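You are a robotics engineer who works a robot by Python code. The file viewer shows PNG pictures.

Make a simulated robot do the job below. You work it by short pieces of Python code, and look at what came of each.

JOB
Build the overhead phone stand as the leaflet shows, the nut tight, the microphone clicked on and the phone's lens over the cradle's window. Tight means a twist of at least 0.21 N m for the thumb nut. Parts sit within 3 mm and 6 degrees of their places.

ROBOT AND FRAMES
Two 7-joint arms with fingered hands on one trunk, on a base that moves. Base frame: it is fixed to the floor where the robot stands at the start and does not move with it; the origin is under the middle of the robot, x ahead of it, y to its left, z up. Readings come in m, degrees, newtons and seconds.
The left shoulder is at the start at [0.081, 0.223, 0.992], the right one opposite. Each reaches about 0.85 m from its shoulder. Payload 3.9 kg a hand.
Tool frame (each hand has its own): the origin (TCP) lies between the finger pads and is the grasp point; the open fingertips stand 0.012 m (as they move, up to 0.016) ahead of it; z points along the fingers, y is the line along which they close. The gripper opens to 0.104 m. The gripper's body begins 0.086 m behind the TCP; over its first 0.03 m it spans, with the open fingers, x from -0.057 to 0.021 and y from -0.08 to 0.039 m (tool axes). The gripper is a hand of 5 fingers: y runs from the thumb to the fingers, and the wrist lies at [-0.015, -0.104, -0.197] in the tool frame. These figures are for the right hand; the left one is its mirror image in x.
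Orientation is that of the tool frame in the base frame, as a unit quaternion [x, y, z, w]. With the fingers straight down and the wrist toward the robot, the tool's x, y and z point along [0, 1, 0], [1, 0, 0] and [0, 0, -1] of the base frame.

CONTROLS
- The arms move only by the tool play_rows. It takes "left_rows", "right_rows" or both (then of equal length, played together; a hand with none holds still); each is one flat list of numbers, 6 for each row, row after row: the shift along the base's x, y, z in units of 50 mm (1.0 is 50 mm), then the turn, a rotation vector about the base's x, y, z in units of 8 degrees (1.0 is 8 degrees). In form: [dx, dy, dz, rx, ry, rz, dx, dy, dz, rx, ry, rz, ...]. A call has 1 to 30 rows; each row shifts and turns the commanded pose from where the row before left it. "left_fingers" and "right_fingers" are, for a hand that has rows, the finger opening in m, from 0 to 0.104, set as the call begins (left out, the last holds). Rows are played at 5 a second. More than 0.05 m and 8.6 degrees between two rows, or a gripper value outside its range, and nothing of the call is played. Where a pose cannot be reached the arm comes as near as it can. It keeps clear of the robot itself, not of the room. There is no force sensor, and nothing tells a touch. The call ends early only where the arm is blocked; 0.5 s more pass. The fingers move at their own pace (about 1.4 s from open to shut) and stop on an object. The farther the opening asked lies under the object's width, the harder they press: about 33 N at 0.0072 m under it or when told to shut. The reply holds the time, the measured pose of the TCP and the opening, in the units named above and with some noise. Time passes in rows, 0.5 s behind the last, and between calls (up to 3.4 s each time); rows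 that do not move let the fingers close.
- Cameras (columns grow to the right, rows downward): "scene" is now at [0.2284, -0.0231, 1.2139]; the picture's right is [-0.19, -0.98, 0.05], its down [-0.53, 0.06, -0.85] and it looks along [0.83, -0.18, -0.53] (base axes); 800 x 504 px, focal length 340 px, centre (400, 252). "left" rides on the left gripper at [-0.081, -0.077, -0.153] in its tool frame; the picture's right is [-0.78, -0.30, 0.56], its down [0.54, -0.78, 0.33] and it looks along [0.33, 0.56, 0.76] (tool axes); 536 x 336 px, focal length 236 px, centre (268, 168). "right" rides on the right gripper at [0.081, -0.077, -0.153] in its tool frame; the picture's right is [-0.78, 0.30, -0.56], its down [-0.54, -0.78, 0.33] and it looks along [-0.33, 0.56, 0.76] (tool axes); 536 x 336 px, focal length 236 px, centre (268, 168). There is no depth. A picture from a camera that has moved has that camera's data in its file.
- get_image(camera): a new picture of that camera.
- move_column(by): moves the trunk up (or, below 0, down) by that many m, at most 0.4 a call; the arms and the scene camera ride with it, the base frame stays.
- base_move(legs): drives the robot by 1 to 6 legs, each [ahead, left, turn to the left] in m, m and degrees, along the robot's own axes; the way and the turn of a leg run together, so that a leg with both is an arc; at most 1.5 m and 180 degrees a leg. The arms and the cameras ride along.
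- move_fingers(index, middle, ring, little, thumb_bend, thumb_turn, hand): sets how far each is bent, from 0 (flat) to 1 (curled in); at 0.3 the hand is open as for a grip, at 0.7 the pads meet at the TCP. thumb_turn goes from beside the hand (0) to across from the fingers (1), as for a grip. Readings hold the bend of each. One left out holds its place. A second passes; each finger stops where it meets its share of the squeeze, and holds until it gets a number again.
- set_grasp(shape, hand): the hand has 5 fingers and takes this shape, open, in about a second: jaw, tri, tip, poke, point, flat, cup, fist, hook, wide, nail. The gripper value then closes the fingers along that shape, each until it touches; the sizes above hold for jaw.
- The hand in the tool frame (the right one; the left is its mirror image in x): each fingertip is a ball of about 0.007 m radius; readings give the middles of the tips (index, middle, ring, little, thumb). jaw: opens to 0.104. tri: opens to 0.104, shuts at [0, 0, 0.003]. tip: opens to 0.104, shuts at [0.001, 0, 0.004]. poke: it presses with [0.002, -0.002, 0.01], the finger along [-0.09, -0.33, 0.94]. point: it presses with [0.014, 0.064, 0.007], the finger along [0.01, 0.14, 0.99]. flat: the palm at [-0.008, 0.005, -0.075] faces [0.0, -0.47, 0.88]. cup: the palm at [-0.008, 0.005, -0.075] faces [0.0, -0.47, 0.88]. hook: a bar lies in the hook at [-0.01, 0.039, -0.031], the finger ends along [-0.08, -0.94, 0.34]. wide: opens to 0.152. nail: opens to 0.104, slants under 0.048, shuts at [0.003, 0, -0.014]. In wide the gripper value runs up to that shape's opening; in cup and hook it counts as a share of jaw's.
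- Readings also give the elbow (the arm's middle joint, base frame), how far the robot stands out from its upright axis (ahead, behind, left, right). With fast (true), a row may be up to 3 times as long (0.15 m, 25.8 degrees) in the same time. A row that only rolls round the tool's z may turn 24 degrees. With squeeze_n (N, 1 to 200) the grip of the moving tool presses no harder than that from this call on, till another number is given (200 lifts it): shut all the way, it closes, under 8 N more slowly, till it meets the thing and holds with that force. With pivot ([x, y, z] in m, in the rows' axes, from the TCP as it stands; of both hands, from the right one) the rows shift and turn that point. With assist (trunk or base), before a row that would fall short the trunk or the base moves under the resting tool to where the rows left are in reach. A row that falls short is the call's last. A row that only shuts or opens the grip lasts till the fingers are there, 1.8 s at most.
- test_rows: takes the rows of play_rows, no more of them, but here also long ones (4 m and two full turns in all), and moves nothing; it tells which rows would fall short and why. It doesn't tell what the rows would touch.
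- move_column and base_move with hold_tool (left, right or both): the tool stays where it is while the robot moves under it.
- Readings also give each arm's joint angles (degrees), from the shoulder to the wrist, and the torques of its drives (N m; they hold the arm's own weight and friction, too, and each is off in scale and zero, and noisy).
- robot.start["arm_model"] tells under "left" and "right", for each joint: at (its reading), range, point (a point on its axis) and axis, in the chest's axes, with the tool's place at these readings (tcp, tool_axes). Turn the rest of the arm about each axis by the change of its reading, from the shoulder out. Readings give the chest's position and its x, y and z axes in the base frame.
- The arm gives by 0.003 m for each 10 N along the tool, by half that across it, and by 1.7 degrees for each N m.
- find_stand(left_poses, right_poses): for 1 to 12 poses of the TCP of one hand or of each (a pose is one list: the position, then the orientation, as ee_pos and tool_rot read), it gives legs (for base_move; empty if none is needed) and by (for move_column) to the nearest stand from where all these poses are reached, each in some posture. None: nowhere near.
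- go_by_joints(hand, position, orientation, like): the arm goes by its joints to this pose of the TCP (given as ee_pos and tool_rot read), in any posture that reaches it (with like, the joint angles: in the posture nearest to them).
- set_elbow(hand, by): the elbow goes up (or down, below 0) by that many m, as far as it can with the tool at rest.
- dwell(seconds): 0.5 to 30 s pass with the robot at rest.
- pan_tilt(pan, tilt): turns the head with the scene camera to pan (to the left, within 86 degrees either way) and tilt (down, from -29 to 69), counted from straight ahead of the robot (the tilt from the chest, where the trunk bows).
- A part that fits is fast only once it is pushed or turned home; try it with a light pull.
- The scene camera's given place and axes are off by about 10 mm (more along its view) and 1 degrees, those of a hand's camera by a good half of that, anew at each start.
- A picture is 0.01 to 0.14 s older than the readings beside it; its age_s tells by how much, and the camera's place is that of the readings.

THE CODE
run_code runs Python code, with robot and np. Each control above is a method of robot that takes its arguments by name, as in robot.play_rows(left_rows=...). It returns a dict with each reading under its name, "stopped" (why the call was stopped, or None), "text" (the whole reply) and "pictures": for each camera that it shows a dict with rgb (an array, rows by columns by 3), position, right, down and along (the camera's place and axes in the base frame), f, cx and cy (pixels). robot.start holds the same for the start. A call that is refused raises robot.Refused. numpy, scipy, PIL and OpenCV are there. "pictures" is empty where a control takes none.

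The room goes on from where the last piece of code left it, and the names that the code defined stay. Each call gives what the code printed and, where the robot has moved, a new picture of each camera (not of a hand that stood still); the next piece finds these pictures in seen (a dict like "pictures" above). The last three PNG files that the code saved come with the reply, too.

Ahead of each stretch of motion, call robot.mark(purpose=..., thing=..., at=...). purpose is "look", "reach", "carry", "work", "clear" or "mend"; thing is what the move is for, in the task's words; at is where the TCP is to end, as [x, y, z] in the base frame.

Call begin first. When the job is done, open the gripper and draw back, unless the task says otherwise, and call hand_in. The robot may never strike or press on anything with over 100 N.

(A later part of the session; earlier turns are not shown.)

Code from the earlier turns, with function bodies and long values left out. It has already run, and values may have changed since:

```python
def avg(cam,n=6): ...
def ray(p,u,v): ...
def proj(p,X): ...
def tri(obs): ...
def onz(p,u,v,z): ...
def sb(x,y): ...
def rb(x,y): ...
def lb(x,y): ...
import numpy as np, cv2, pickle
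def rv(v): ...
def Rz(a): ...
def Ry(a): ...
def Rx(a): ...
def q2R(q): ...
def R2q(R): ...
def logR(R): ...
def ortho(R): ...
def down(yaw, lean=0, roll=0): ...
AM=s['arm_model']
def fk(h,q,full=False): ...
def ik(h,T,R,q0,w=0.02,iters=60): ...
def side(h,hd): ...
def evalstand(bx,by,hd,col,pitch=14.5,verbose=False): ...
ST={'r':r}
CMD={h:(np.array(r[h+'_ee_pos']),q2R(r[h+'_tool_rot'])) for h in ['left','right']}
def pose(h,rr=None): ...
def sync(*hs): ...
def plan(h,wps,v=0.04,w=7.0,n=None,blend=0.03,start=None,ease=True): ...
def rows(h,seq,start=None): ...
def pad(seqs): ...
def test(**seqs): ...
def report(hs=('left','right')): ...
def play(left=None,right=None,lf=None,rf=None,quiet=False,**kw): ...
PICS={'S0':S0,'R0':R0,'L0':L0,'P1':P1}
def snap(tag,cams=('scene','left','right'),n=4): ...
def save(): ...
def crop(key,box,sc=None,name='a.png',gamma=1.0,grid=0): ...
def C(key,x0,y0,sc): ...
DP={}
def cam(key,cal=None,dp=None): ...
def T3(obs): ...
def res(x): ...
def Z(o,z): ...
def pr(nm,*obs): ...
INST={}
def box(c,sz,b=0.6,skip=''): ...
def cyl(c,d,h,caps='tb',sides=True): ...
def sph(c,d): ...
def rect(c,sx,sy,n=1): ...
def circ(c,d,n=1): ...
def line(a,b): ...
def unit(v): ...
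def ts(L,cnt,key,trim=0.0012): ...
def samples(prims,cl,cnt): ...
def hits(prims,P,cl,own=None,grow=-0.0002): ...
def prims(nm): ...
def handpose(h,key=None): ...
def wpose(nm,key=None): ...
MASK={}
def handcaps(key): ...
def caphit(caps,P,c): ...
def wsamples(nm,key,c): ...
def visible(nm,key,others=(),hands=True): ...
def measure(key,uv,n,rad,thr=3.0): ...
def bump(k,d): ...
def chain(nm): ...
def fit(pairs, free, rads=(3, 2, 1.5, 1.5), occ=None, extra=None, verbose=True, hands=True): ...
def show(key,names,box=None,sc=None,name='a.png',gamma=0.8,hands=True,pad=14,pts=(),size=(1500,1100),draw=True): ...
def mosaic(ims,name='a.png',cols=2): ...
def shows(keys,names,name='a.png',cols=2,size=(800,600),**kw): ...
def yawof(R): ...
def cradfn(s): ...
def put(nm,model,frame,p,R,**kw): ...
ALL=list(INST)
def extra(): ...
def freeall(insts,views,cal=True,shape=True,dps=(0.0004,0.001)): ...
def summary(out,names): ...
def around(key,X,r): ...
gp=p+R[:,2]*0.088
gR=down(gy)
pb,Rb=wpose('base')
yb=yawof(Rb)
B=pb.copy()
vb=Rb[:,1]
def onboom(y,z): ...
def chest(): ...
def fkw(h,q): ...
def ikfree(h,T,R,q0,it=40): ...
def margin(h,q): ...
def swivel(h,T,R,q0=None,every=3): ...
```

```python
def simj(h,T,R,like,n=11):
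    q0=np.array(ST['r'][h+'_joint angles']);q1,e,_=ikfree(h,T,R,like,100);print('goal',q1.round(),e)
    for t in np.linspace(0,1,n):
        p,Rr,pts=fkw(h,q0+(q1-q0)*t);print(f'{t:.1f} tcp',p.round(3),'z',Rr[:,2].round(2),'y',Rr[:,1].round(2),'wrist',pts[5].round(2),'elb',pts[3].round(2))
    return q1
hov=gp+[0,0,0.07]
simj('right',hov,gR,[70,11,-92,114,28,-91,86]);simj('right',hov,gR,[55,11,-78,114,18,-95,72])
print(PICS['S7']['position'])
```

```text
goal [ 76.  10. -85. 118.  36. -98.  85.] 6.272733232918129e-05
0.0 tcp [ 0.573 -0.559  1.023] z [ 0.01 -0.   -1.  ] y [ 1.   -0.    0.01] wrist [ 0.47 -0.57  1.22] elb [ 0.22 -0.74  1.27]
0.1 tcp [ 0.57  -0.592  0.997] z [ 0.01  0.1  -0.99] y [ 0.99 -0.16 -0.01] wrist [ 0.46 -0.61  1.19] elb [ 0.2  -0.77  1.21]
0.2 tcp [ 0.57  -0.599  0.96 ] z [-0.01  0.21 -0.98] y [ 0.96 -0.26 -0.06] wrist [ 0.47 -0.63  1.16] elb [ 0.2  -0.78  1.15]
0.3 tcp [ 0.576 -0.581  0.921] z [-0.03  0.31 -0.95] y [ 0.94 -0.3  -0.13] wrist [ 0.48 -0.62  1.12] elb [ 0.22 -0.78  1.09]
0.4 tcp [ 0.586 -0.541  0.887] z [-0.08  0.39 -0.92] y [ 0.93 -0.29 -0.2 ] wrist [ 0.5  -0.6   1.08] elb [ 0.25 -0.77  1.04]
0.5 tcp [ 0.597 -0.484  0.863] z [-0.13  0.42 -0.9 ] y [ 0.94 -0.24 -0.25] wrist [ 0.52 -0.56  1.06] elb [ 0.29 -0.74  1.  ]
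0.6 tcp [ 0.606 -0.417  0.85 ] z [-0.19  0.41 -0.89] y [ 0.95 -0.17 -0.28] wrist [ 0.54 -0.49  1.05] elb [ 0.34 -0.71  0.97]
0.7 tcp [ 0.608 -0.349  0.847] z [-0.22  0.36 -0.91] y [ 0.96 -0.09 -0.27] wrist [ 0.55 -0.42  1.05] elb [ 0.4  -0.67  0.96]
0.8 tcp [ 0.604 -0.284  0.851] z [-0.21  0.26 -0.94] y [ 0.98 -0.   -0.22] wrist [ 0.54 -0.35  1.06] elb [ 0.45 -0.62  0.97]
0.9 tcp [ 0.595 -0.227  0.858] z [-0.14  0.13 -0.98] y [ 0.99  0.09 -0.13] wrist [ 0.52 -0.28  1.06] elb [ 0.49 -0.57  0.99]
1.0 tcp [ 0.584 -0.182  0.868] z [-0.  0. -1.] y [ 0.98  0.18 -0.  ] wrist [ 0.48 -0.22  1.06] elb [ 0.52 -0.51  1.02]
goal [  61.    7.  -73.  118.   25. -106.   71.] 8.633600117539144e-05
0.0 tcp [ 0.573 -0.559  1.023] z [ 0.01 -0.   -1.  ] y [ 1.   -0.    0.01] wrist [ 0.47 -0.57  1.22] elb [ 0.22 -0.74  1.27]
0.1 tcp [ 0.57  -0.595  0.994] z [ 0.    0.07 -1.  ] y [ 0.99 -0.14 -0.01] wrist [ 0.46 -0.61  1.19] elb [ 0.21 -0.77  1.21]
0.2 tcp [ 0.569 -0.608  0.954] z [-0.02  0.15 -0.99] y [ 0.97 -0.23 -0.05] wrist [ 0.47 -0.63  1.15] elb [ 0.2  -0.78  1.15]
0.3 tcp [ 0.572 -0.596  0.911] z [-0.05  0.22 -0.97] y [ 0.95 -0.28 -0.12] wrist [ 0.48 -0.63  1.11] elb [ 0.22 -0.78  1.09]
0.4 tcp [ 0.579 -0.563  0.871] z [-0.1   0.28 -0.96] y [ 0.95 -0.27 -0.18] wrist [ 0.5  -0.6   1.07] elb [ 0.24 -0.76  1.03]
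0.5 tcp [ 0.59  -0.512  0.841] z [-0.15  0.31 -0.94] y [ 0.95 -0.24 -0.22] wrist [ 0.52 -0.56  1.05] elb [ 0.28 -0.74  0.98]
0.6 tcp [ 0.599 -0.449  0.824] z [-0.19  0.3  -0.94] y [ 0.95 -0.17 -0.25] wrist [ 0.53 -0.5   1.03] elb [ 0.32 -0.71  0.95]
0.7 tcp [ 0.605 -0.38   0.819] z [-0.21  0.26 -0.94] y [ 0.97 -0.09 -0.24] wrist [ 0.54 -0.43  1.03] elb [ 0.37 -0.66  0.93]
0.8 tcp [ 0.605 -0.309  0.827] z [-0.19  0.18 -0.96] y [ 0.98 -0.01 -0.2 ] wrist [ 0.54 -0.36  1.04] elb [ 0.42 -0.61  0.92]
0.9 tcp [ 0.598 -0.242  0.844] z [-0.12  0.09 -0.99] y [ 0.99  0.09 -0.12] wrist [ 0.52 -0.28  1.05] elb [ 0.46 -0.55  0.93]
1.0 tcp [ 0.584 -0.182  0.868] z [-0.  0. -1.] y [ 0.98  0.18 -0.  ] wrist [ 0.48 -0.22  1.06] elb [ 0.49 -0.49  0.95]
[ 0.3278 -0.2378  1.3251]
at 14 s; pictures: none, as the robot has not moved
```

```python
hov=gp+[0,0,0.125]
q1=simj('right',hov,gR,[82,11,-88,118,40,-98,88],6)
robot.mark(purpose="reach", thing="lower post", at=[float(x) for x in gp])
ST['r']=robot.go_by_joints(hand='right',position=[float(x) for x in hov],orientation=[float(x) for x in R2q(gR)],like=[float(x) for x in q1])
CMD['right']=(hov,gR);report()
snap(8);save()
shows(['R8','S8'],['lp','boom','lamp','phone','base'],'a.png',cols=1,size=(1500,700))
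```

```text
goal [  85.    9.  -83.  119.   47. -100.   87.] 8.8371693159848e-06
0.0 tcp [ 0.573 -0.559  1.023] z [ 0.01 -0.   -1.  ] y [ 1.   -0.    0.01] wrist [ 0.47 -0.57  1.22] elb [ 0.22 -0.74  1.27]
0.2 tcp [ 0.571 -0.592  0.973] z [ 0.01  0.24 -0.97] y [ 0.96 -0.26 -0.05] wrist [ 0.46 -0.63  1.17] elb [ 0.2  -0.78  1.15]
0.4 tcp [ 0.592 -0.529  0.917] z [-0.05  0.44 -0.9 ] y [ 0.94 -0.28 -0.19] wrist [ 0.5  -0.6   1.11] elb [ 0.26 -0.77  1.04]
0.6 tcp [ 0.614 -0.404  0.897] z [-0.17  0.47 -0.87] y [ 0.96 -0.14 -0.26] wrist [ 0.54 -0.5   1.09] elb [ 0.36 -0.71  0.99]
0.8 tcp [ 0.608 -0.274  0.907] z [-0.2   0.3  -0.93] y [ 0.98  0.03 -0.21] wrist [ 0.55 -0.35  1.11] elb [ 0.47 -0.62  1.  ]
1.0 tcp [ 0.584 -0.182  0.922] z [-0.  0. -1.] y [ 0.98  0.18 -0.  ] wrist [ 0.48 -0.22  1.12] elb [ 0.53 -0.51  1.07]
t 18.6 stopped None chest [0.197, -0.2243, 1.1276]
left [0.6489 0.0652 0.9321] err mm [ 1.4 -0.7 -1. ] deg [-0.03  0.11 -0.  ] open 0.1037 bend [0.3, 0.3, 0.3, 0.3, 0.3, 0.97] 
   q [86.4, 83.1, -79.9, 110.8, 108.6, -59.7, -32.2] elb [0.343, 0.3065, 1.1191] tq [8.79, 2.97, 6.49, 1.12, 0.47, 0.73, 0.02]
right [ 0.584  -0.1811  0.923 ] err mm [0.3 0.5 0.5] deg [0.07 0.09 0.13] open 0.104 bend [0.3, 0.3, 0.3, 0.3, 0.3, 0.97] 
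   q [82.2, 8.6, -80.6, 118.8, 45.0, -101.5, 84.8] elb [0.533, -0.5101, 1.0581] tq [13.74, -0.45, 6.21, 1.89, -0.68, 0.03, -0.07]
at 19 s; pictures: scene, right, a.png
```

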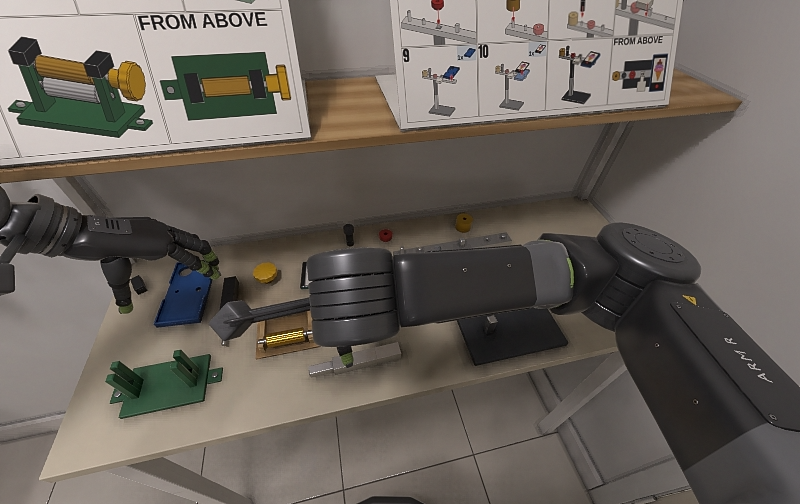

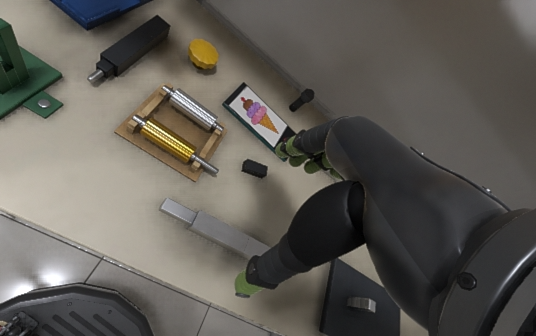

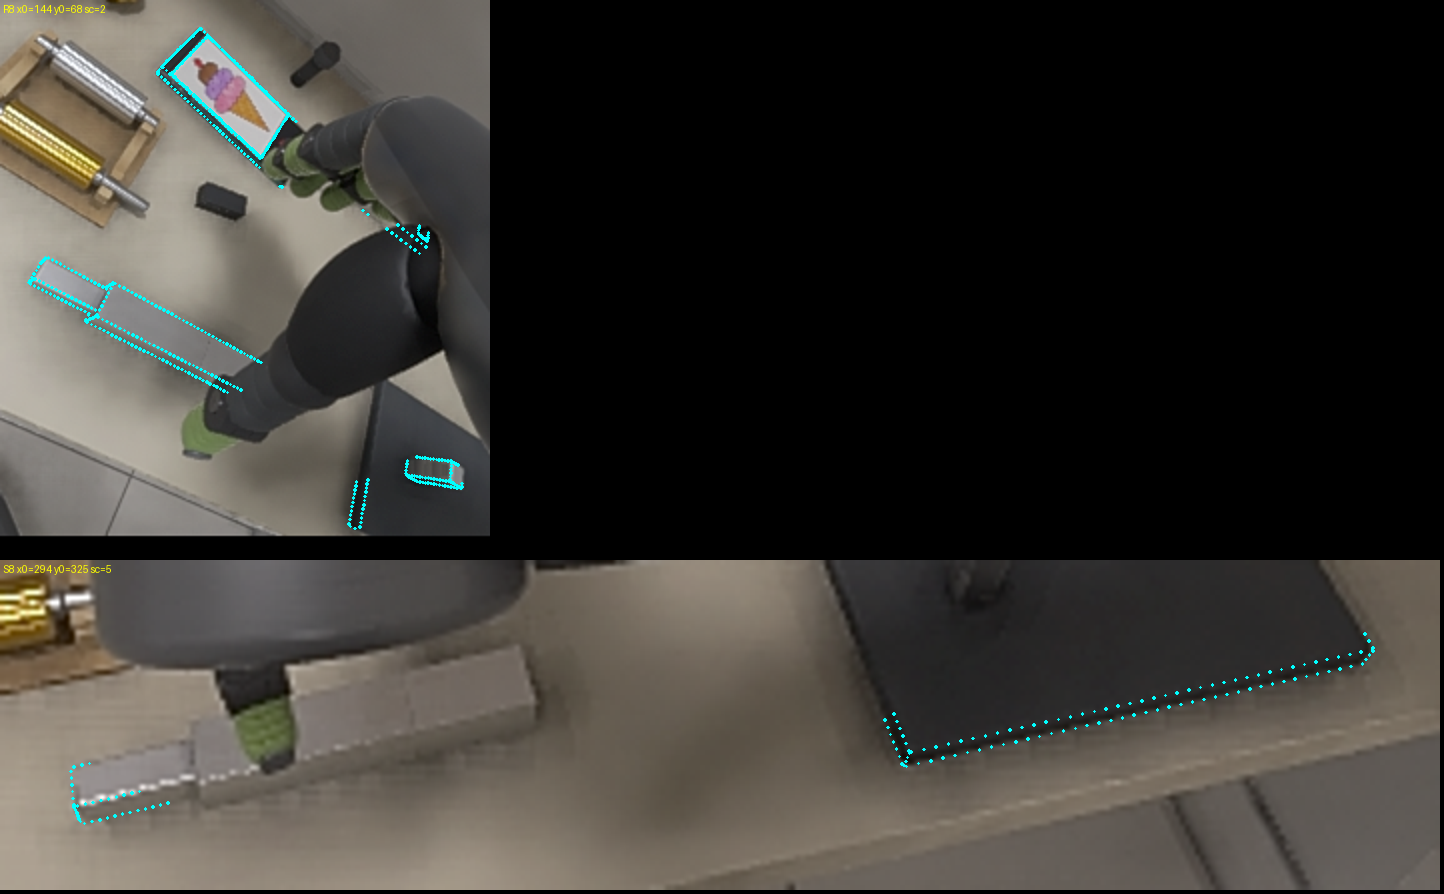

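```python
vis=open('vis.py').read()
vis=vis.replace("cs+=[(np.array([-0.015,-0.05,-0.14]),np.array([-0.015,-0.13,-0.23]),0.048)]","cs+=[(np.array([-0.015,-0.075,-0.158]),np.array([-0.015,-0.104,-0.197]),0.042)]").replace("np.array([-0.015,-0.13,-0.23])*m),np.array(st[h+'_elbow']),0.05)","np.array([-0.015,-0.104,-0.197])*m),np.array(st[h+'_elbow']),0.042)").replace("np.array([bx,-0.05,-0.15]),0.022)","np.array([bx,-0.05,-0.14]),0.019)").replace("b=np.array([0,-0.03,-0.1]);k=(b+t)/2+np.array([0,-0.008,0]);cs+=[(b,k,0.018),(k,t,0.0105)]","b=np.array([0,-0.02,-0.1]);k=(b+t)/2;cs+=[(b,k,0.017),(k,t,0.0105)]")
open('vis.py','w').write(vis)
def reload_vis():
    keep={k:globals()[k] for k in('MOD','INST','G','MASK')};exec(open('vis.py').read(),globals());globals().update(keep)
reload_vis()
V2=['S0','R0','L0','R2','L2','S3','R4','L4','S5','S6','S7','R7','R8']
use=[n for n in ALL if n not in('nut','mic')]
f=freeall(use,V2)
for k in list(f):
    if k[0]=='sp' and ((k[1]=='boom' and k[2] in('dw','dm','da','db','hp')) or (k[1]=='crad' and k[2]=='t')):del f[k]
out=fit([(n,k) for n in use for k in V2],f,rads=(1.5,1.5),extra=extra,verbose=False);summary(out,use)
for k in V2:print(k,(DP[k][:3]*1e3).round(2),np.degrees(DP[k][3:]).round(3))
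p,R=wpose('lp');gp=p+R[:,2]*0.088;gp[2]=0.7975;gR=down(yawof(INST['lp']['R']));print(gp)
```

```text
scene [ -1.8974  -8.5085 -16.329 ] [-0.5716  0.7002 -1.1122] sd [np.float64(0.57), np.float64(0.77), np.float64(0.55), np.float64(0.75), np.float64(0.8), np.float64(0.63)]
left [ 0.4871  1.9732 -3.1839] [0.1588 0.096  0.2524] sd [np.float64(0.76), np.float64(0.61), np.float64(0.74), np.float64(0.91), np.float64(1.05), np.float64(0.92)]
right [-0.2622  1.0753 -4.3996] [-0.3023 -0.3736  0.263 ] sd [np.float64(0.67), np.float64(0.7), np.float64(0.69), np.float64(0.87), np.float64(0.86), np.float64(0.81)]
zt 0.7795414860793444 (np.float64(-0.00046220324745377205), np.float64(0.0008320014906417043))
base [ 0.6262 -0.4322  0.7795] 8.61 {'W': 109.5, 'L': 180.0, 'H': 12.1, 'cx': 0.5, 'cy': -45.4, 's': 14.0, 'sh': 40.4}
lp [ 0.5992 -0.2681  0.7906] 10.37 {'w': 22.2, 'L': 114.7, 's': 14.7, 'sh': 39.8}
up [0.7751 0.0588 0.7904] 8.54 {'w': 21.8, 'L': 114.8, 's': 13.8, 'sh': 12.5, 'd': 7.7, 'dh': 18.0}
boom [ 0.8349 -0.3734  0.7795] 9.63 {'W': 30.0, 'y0': 99.9, 'y1': -175.0, 'H': 14.1, 's': 14.2, 'yw': 82.5, 'dw': 7.0, 'hw': 20.8, 'ym': 42.6, 'dm': 7.0, 'hm': 8.5, 'yl': -54.5, 'sl': 10.5, 'hl': 16.8, 'ya': -117.6, 'da': 5.0, 'yb': -155.9, 'db': 8.0, 'hp': 5.0}
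wt [ 0.9154 -0.4487  0.7795] 0.0 {'d': 36.5, 'h': 28.5, 'dh': 7.5}
lamp [ 0.7199 -0.3528  0.7795] 126.53 {'a': 22.1, 'ah': 19.9, 's': 10.3, 'nw': 17.9, 'nh': 11.6, 'x0': 30.5, 'x1': 69.3, 'W': 42.9, 'H': 14.7}
phone [ 0.7855 -0.1493  0.7795] 91.57 {'L': 140.5, 'W': 63.9, 'H': 10.0, 'px': 11.5, 'pl': 99.4, 'pw': 61.9, 'dx': -54.6, 'dd': 15.2}
crad [0.7579 0.1402 0.7795] 4.32 {'L': 150.0, 'W': 77.2, 'H': 12.2, 'F': 7.6, 't': 3.5, 'g': 47.6, 'ya': 20.0, 'yb': -19.7, 'da': 5.8, 'db': 9.4, 'wx': 51.4, 'wy': 17.2, 'wd': 26.2}
front [ 0.5153 -0.2012  0.7795] 8.54 {}
green [0.5698 0.1112 0.7795] 8.54 {'W': 79.4, 'L': 119.2, 'H': 6.8}
S0 [ 0.05  0.06 -0.1 ] [-0.005 -0.014  0.002]
R0 [-0.71  0.07  0.19] [-0.058 -0.042 -0.011]
L0 [ 0.15 -0.12  0.05] [-0.003  0.003 -0.032]
R2 [-0.47 -0.37 -0.15] [-0.046 -0.07  -0.003]
L2 [-0.15 -0.23 -0.04] [ 0.02  -0.025  0.045]
S3 [0.09 0.1  0.12] [0.001 0.019 0.019]
R4 [-0.01  0.17  0.37] [ 0.025  0.002 -0.048]
L4 [ 0.    0.36 -0.03] [-0.015  0.022 -0.01 ]
S5 [-0.07 -0.05 -0.17] [-0.008 -0.001 -0.013]
S6 [-0.07  0.01  0.32] [-0.004  0.004 -0.021]
S7 [ 0.06 -0.04 -0.04] [-0.005 -0.002 -0.016]
R7 [ 0.93  0.25 -0.05] [ 0.032  0.082 -0.026]
R8 [ 0.26 -0.12 -0.38] [0.044 0.026 0.09 ]
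[ 0.5833 -0.1815  0.7975]
at 19 s; pictures: none, as the robot has not moved
```

```python
robot.mark(purpose="reach", thing="lower post", at=[float(x) for x in gp])
r=play(right=plan('right',[(gp+[0,0,0.003],gR)],v=0.03),rf=0.046)
print(r['right_fingertips'])
snap(9,('right','scene'));show('R9',['lp'],(100,60,460,336),4)
```

```text
t 20.3 stopped None chest [0.197, -0.2242, 1.1274]
right [ 0.5827 -0.1816  0.799 ] err mm [-0.6 -0.1 -1.5] deg [0.15 0.18 0.09] open 0.0458 bend [0.53, 0.52, 0.52, 0.52, 0.52, 1.0] 
   q [72.0, 10.6, -94.3, 114.1, 29.4, -90.2, 88.0] elb [0.5111, -0.5188, 0.9972] tq [13.28, -2.14, 6.0, 3.27, -0.78, -0.05, -0.14]
[[0.0061, 0.0297, 0.0033], [-0.0114, 0.0304, 0.0037], [-0.0266, 0.0294, -0.0003], [-0.043, 0.0334, -0.012], [0.0002, -0.0309, 0.0025]]
at 20 s; pictures: scene, right, a.png
```

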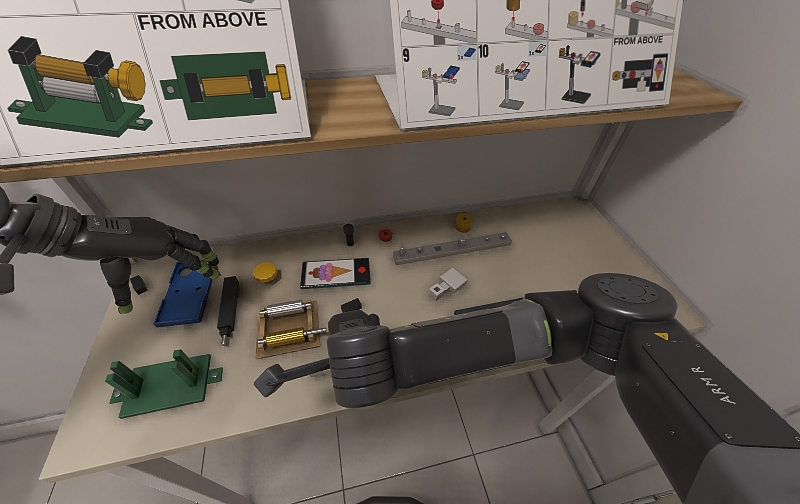

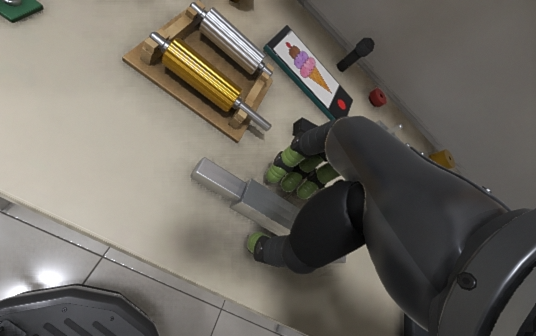

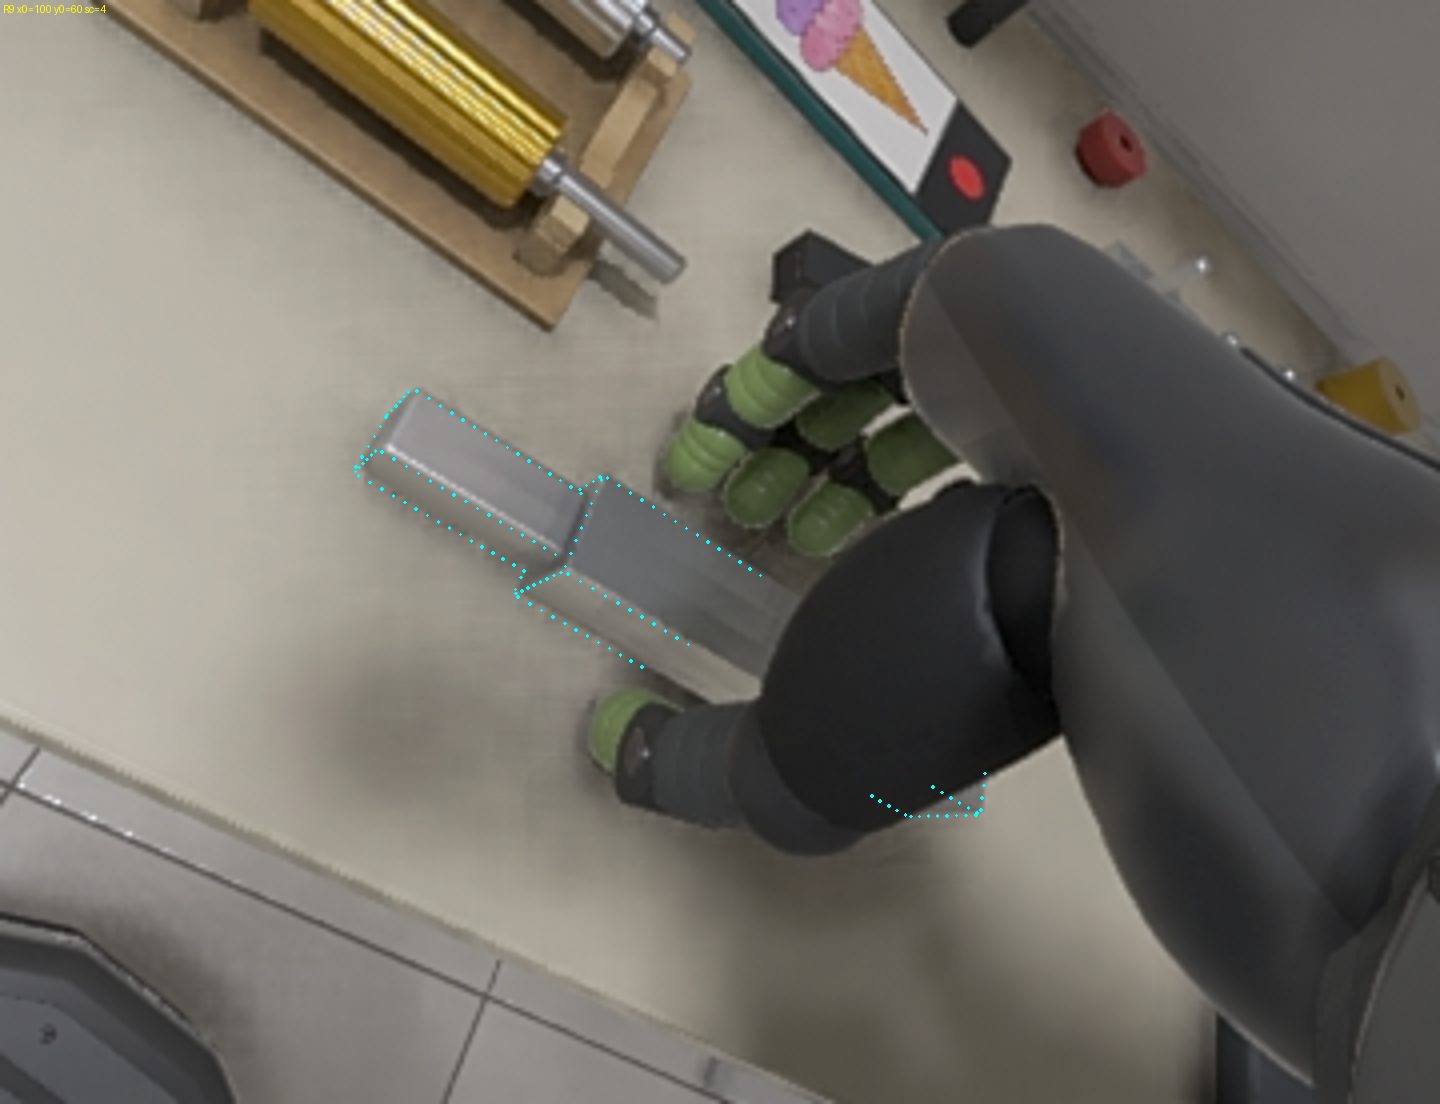

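```python
def nudge(h,target,R=None,n=1,**kw):
    # move so that the measured pose ends at target
    p,Rm=pose(h);pc,Rc=CMD[h];R2=Rc if R is None else R@Rm.T@Rc
    return play(**{h:plan(h,[(pc+np.array(target)-p,R2)],n=n,ease=False)},**kw)
def grip(h,val,n=1,**kw): return play(**{h:[CMD[h]]*n,h[0]+'f':val},**kw)
gp[2]=0.7938
nudge('right',gp)
r=grip('right',0.0);print(r['right_fingertips'])
snap(10,('right',));show('R10',['lp'],(160,110,400,300),6)
```

```text
t 20.8 stopped None chest [0.197, -0.2241, 1.1274]
right [ 0.5848 -0.1829  0.794 ] err mm [ 0.8 -1.5 -1.3] deg [0.15 0.18 0.18] open 0.0456 bend [0.52, 0.52, 0.52, 0.52, 0.52, 1.0] 
   q [71.5, 10.6, -94.7, 113.5, 28.8, -89.5, 87.9] elb [0.509, -0.5193, 0.9974] tq [13.38, -1.12, 5.74, 2.98, -0.83, 0.03, -0.12]
t 22.6 stopped None chest [0.197, -0.2242, 1.1274]
right [ 0.5849 -0.183   0.7944] err mm [ 0.9 -1.6 -0.9] deg [0.15 0.18 0.18] open 0.015 bend [0.65, 0.65, 0.65, 0.7, 0.62, 1.0] 
   q [71.5, 10.6, -94.7, 113.6, 28.8, -89.6, 87.9] elb [0.509, -0.5193, 0.9974] tq [13.27, -1.73, 5.54, 3.14, -0.72, -0.07, -0.09]
[[0.0054, 0.0145, 0.0036], [-0.0109, 0.0136, 0.0049], [-0.0269, 0.0135, 0.0002], [-0.0428, 0.0107, -0.012], [-0.0002, -0.0189, 0.0029]]
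at 23 s; pictures: scene, right, a.png
```

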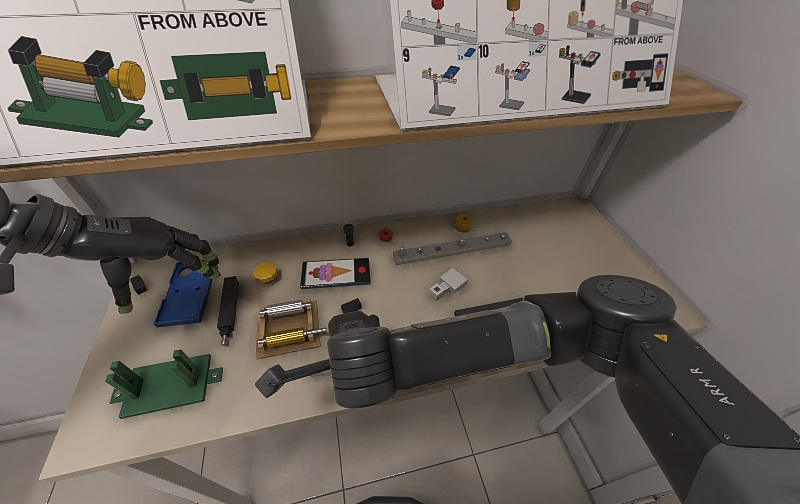

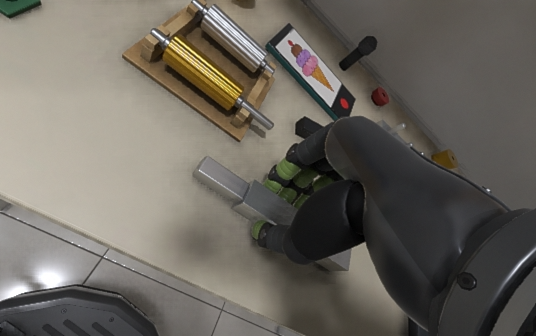

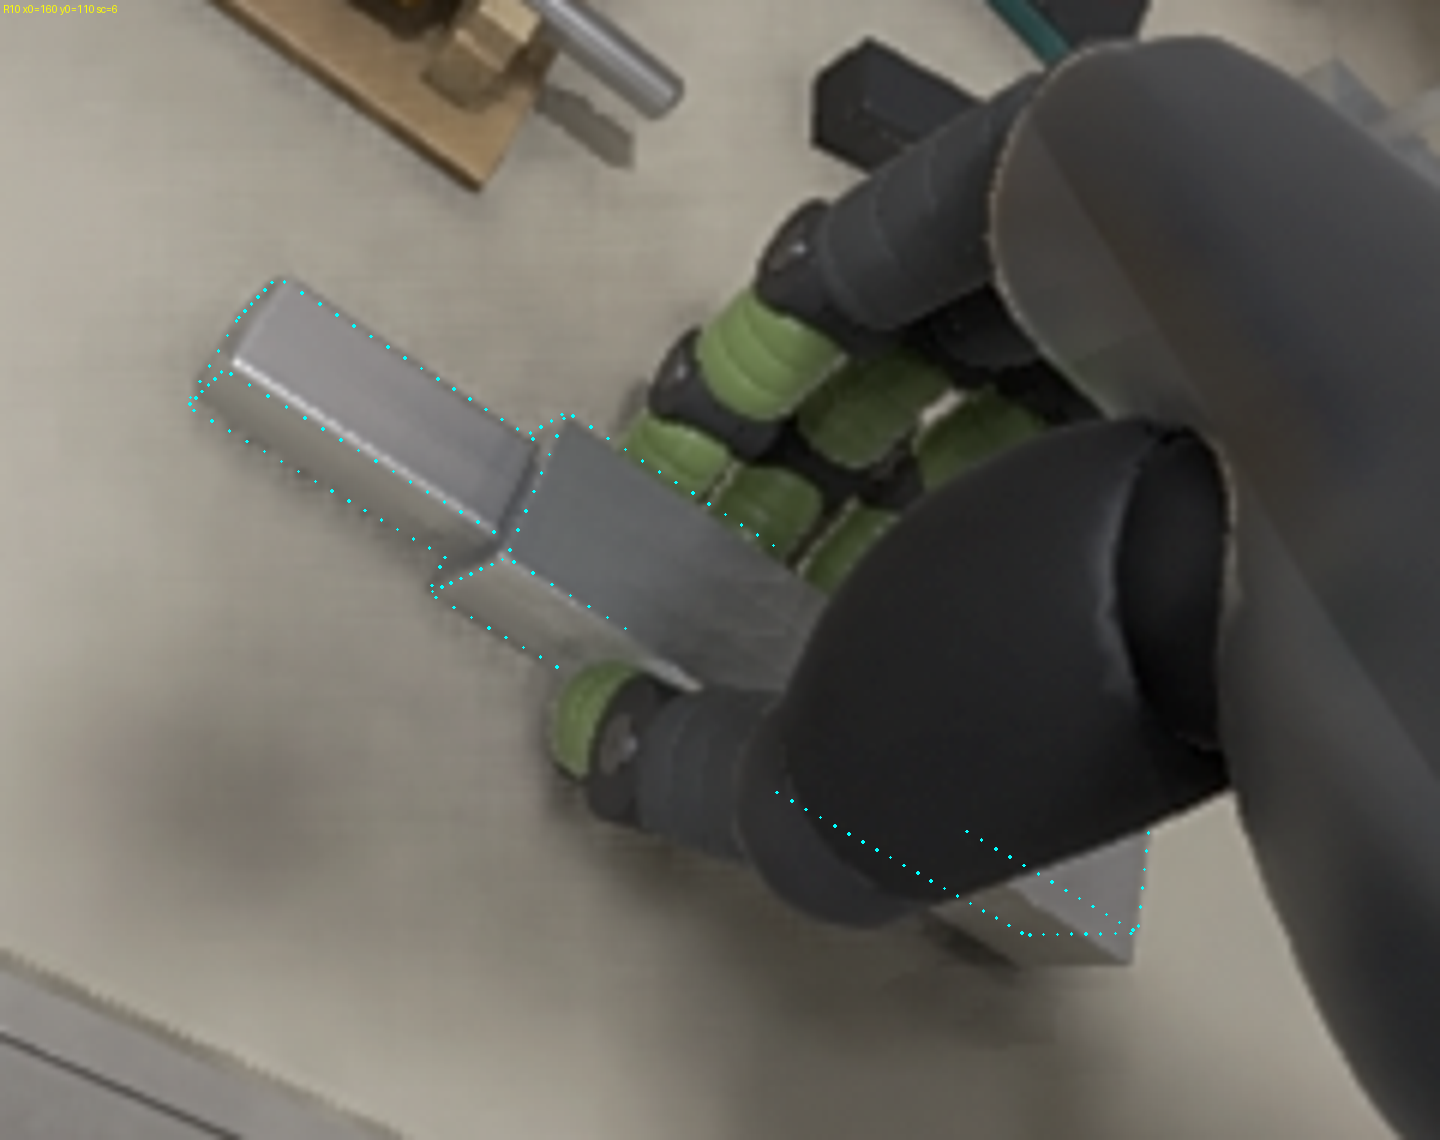

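```python
def attach(nm,src,h,key=None,pivot=None):
    p,R=wpose(src,key);ph,Rh=handpose(h,key);put(nm,INST[src]['model'],h,Rh.T@(p-ph),Rh.T@R)
    INST[nm]['pivot']=np.array(pivot) if pivot is not None else -INST[nm]['R'].T@INST[nm]['p']
def fpose(nm,sp=0.003,sr=0.05,dofs=range(6)): return {('pose',nm,i):(sp if i<3 else sr) for i in dofs}
def fdp(keys,a=0.0004,b=0.001): return {('dp',k,i):(a if i<3 else b) for k in keys for i in range(6)}
def psd(out,nm): print(nm,'d',np.array([out[('pose',nm,i)][0]*(1e3 if i<3 else 57.3) for i in range(6) if ('pose',nm,i) in out]).round(2),'sd',np.array([out[('pose',nm,i)][1]*(1e3 if i<3 else 57.3) for i in range(6) if ('pose',nm,i) in out]).round(2))
attach('lpH','lp','right','R10')
bump(('pose','lpH',5),np.radians(2))
MASK['R10']=[[(270,222),(290,205),(310,190),(360,175),(370,240),(315,262),(300,266),(265,250),(258,232)]]
out=fit([('lpH','R10')],fpose('lpH',0.002,0.03),rads=(4,3,2,1.5));psd(out,'lpH')
show('R10',['lpH'],(160,110,400,300),6)
def toolfor(nm,p,R):
    o=INST[nm];Rt=R@o['R'].T;return np.array(p)-Rt@o['p'],Rt
def nearest_sym(nm,Rtarget,Rtool,n=4):
    c=[Rtarget@Rz(360/n*k) for k in range(n)];return min(c,key=lambda R:np.linalg.norm(logR(R@INST[nm]['R'].T@Rtool.T)))
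pb,Rb=wpose('base');yb=yawof(Rb)
Rt=nearest_sym('lpH',Rb,side('right',yb+90));T1=toolfor('lpH',pb+[0,0,0.052+0.012],Rt);print(T1)
p0,R0_=CMD['right']
seq=plan('right',[(p0+[0,0,0.05],R0_),(T1[0]+[0,0.03,0.025],rv(0.85*logR(T1[1]@R0_.T))@R0_),T1],v=0.035)
for p,R in seq:print(p.round(3),(p+R@INST['lpH']['p']).round(3))
t=test(right=seq)
```

```text
lpH@R10:97/0.25
lpH d [ 0.45 -1.61 -0.3  -0.36 -0.17  0.37] sd [0.2  0.31 0.59 0.74 0.37 0.21]
(array([ 0.6295, -0.4351,  0.9294]), array([[-0.0431,  0.9864, -0.1585],
       [-0.0126,  0.1581,  0.9873],
       [ 0.999 ,  0.0446,  0.0056]]))
[ 0.584 -0.181  0.812] [ 0.593 -0.267  0.809]
[ 0.585 -0.186  0.841] [ 0.594 -0.271  0.835]
[ 0.589 -0.206  0.857] [ 0.598 -0.29   0.842]
[ 0.593 -0.225  0.867] [ 0.601 -0.307  0.842]
[ 0.597 -0.245  0.876] [ 0.605 -0.323  0.842]
[ 0.601 -0.265  0.886] [ 0.609 -0.339  0.842]
[ 0.605 -0.285  0.896] [ 0.612 -0.353  0.843]
[ 0.609 -0.305  0.905] [ 0.615 -0.366  0.845]
[ 0.613 -0.325  0.915] [ 0.618 -0.378  0.848]
[ 0.617 -0.344  0.925] [ 0.621 -0.39   0.852]
[ 0.621 -0.364  0.934] [ 0.624 -0.401  0.857]
[ 0.625 -0.384  0.944] [ 0.626 -0.411  0.863]
[ 0.629 -0.403  0.949] [ 0.628 -0.421  0.865]
[ 0.63  -0.419  0.943] [ 0.628 -0.427  0.857]
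[ 0.63  -0.43   0.934] [ 0.627 -0.43   0.848]
[ 0.63  -0.435  0.929] [ 0.626 -0.432  0.844]
16 rows: every row is in reach
right fingertips at the last pose, as now bent (base frame): [[0.642, -0.429, 0.936], [0.642, -0.428, 0.919], [0.644, -0.432, 0.903], [0.643, -0.445, 0.887], [0.61, -0.435, 0.929]]
at 23 s; pictures: scene, a.png
```

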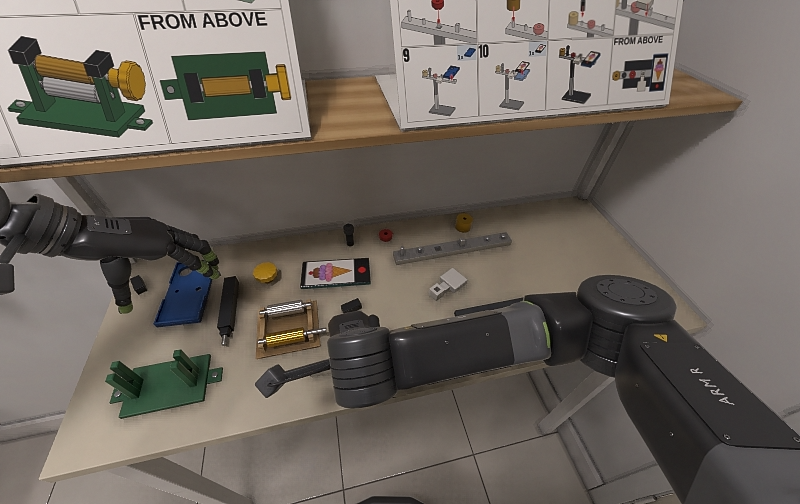

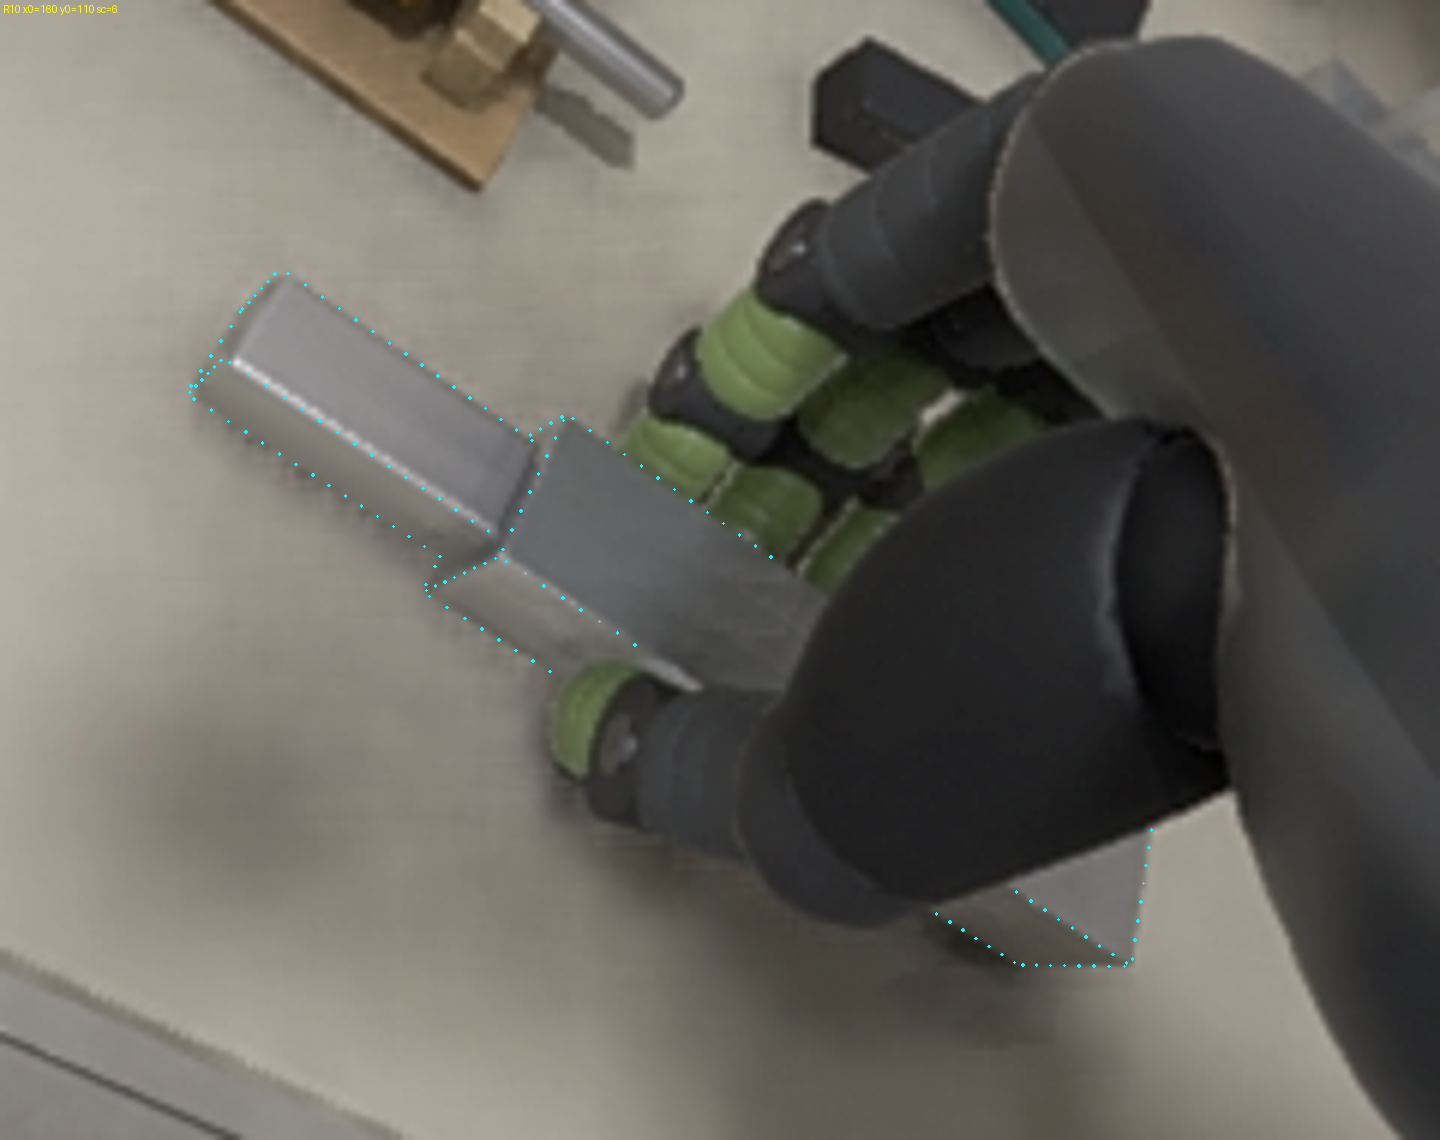

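```python
robot.mark(purpose="carry", thing="lower post", at=[float(x) for x in T1[0]-[0,0,0.052]])
r=play(right=seq);print(r['right_fingertips'])
snap(11);save()
mosaic([show('S11',['lpH','base'],None,None,None,size=(900,900)),show('R11',['lpH','base'],(130,110,400,336),3,None),show('L11',['lpH','base'],None,None,None,size=(600,500))],'a.png')
```

```text
t 26.3 stopped None chest [0.1977, -0.226, 1.1284]
right [ 0.6298 -0.4361  0.9307] err mm [ 0.3 -1.   1.3] deg [ 0.   -0.06 -0.22] open 0.0114 bend [0.64, 0.65, 0.67, 0.71, 0.62, 1.0] 
   q [20.6, 54.6, -28.6, 97.0, 151.5, -45.3, -8.9] elb [0.2639, -0.7191, 0.9411] tq [10.41, 9.32, 5.58, 4.72, 0.85, -0.22, -0.15]
[[0.0054, 0.0145, 0.0036], [-0.011, 0.0132, 0.0039], [-0.0271, 0.0129, -0.0008], [-0.0417, 0.0073, -0.0135], [0.0002, -0.0158, 0.0018]]
at 26 s; pictures: scene, right, a.png
```

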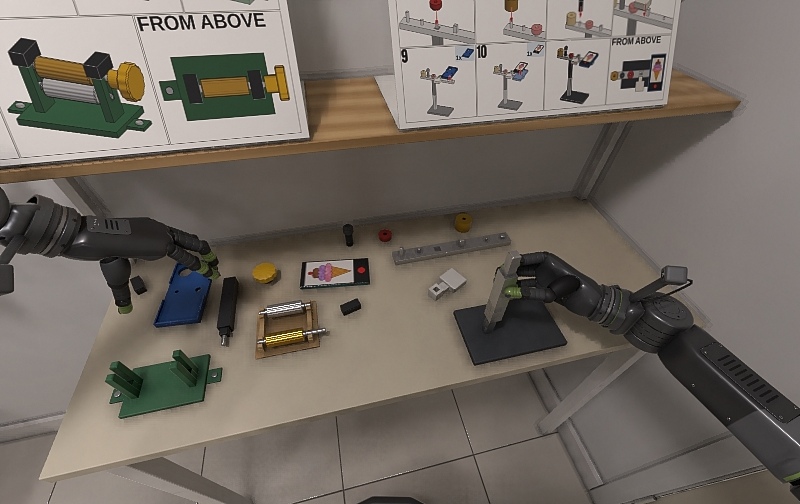

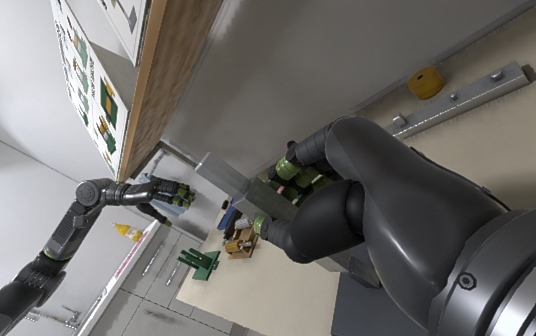

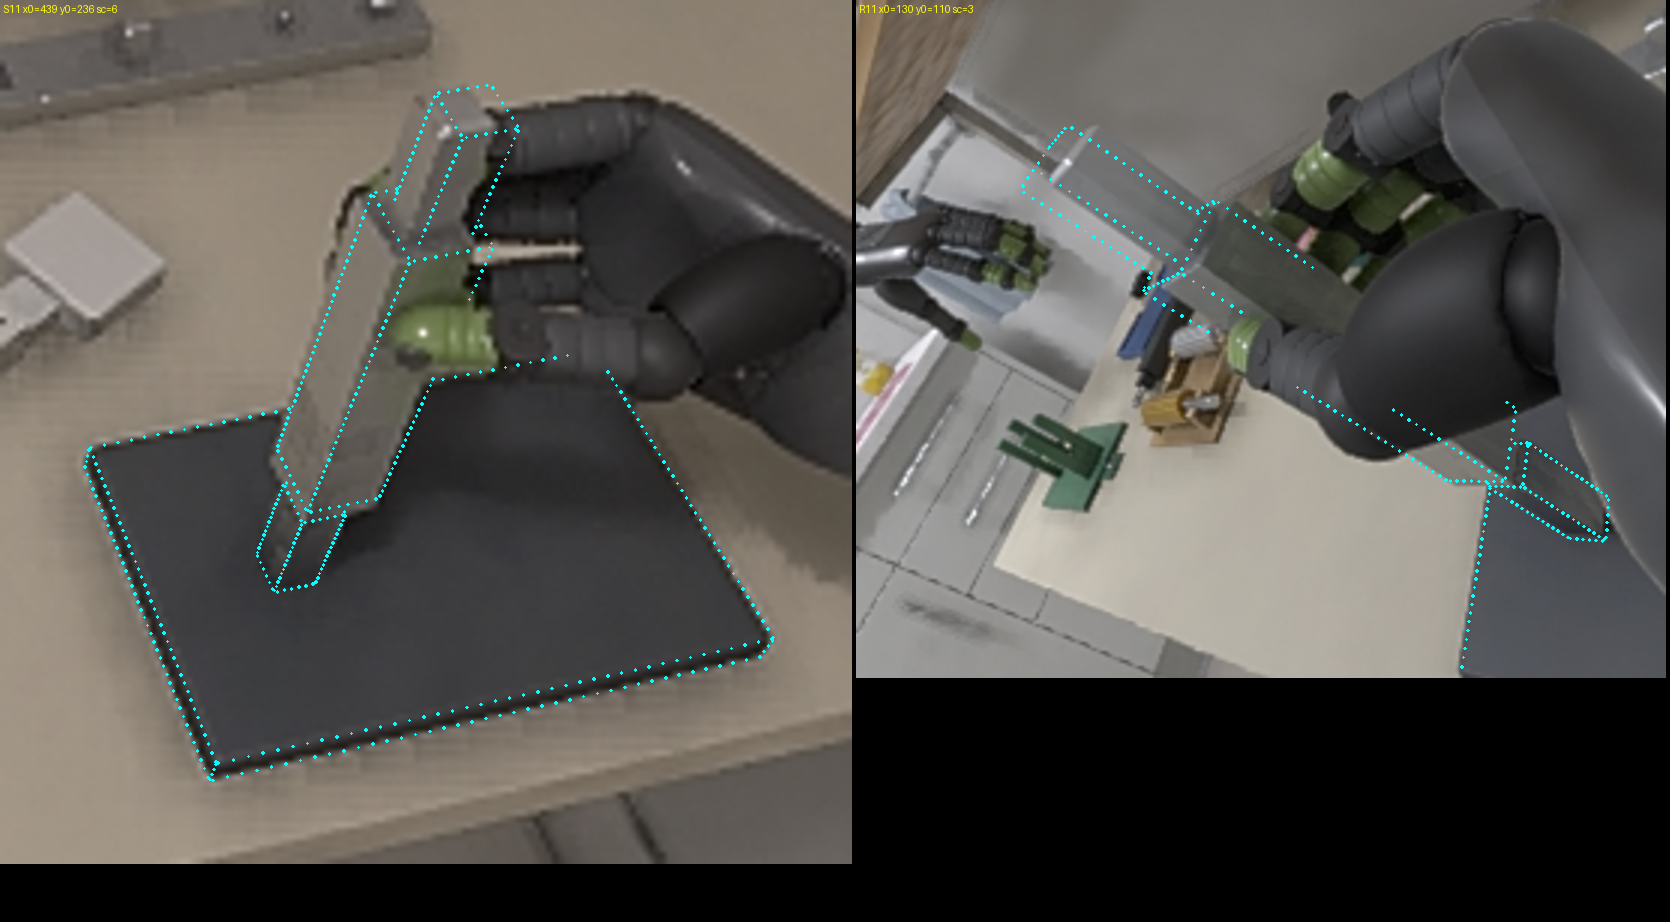

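```python
MASK['R11']=MASK['R10']
mosaic([crop('S11',(475,240,545,345),9,None,0.7),crop('R11',(180,135,390,300),5,None,0.7)],'a.png')
crop('L11',(330,0,440,70),10,'b.png')
```

```text
at 26 s; pictures: a.png, b.png
```

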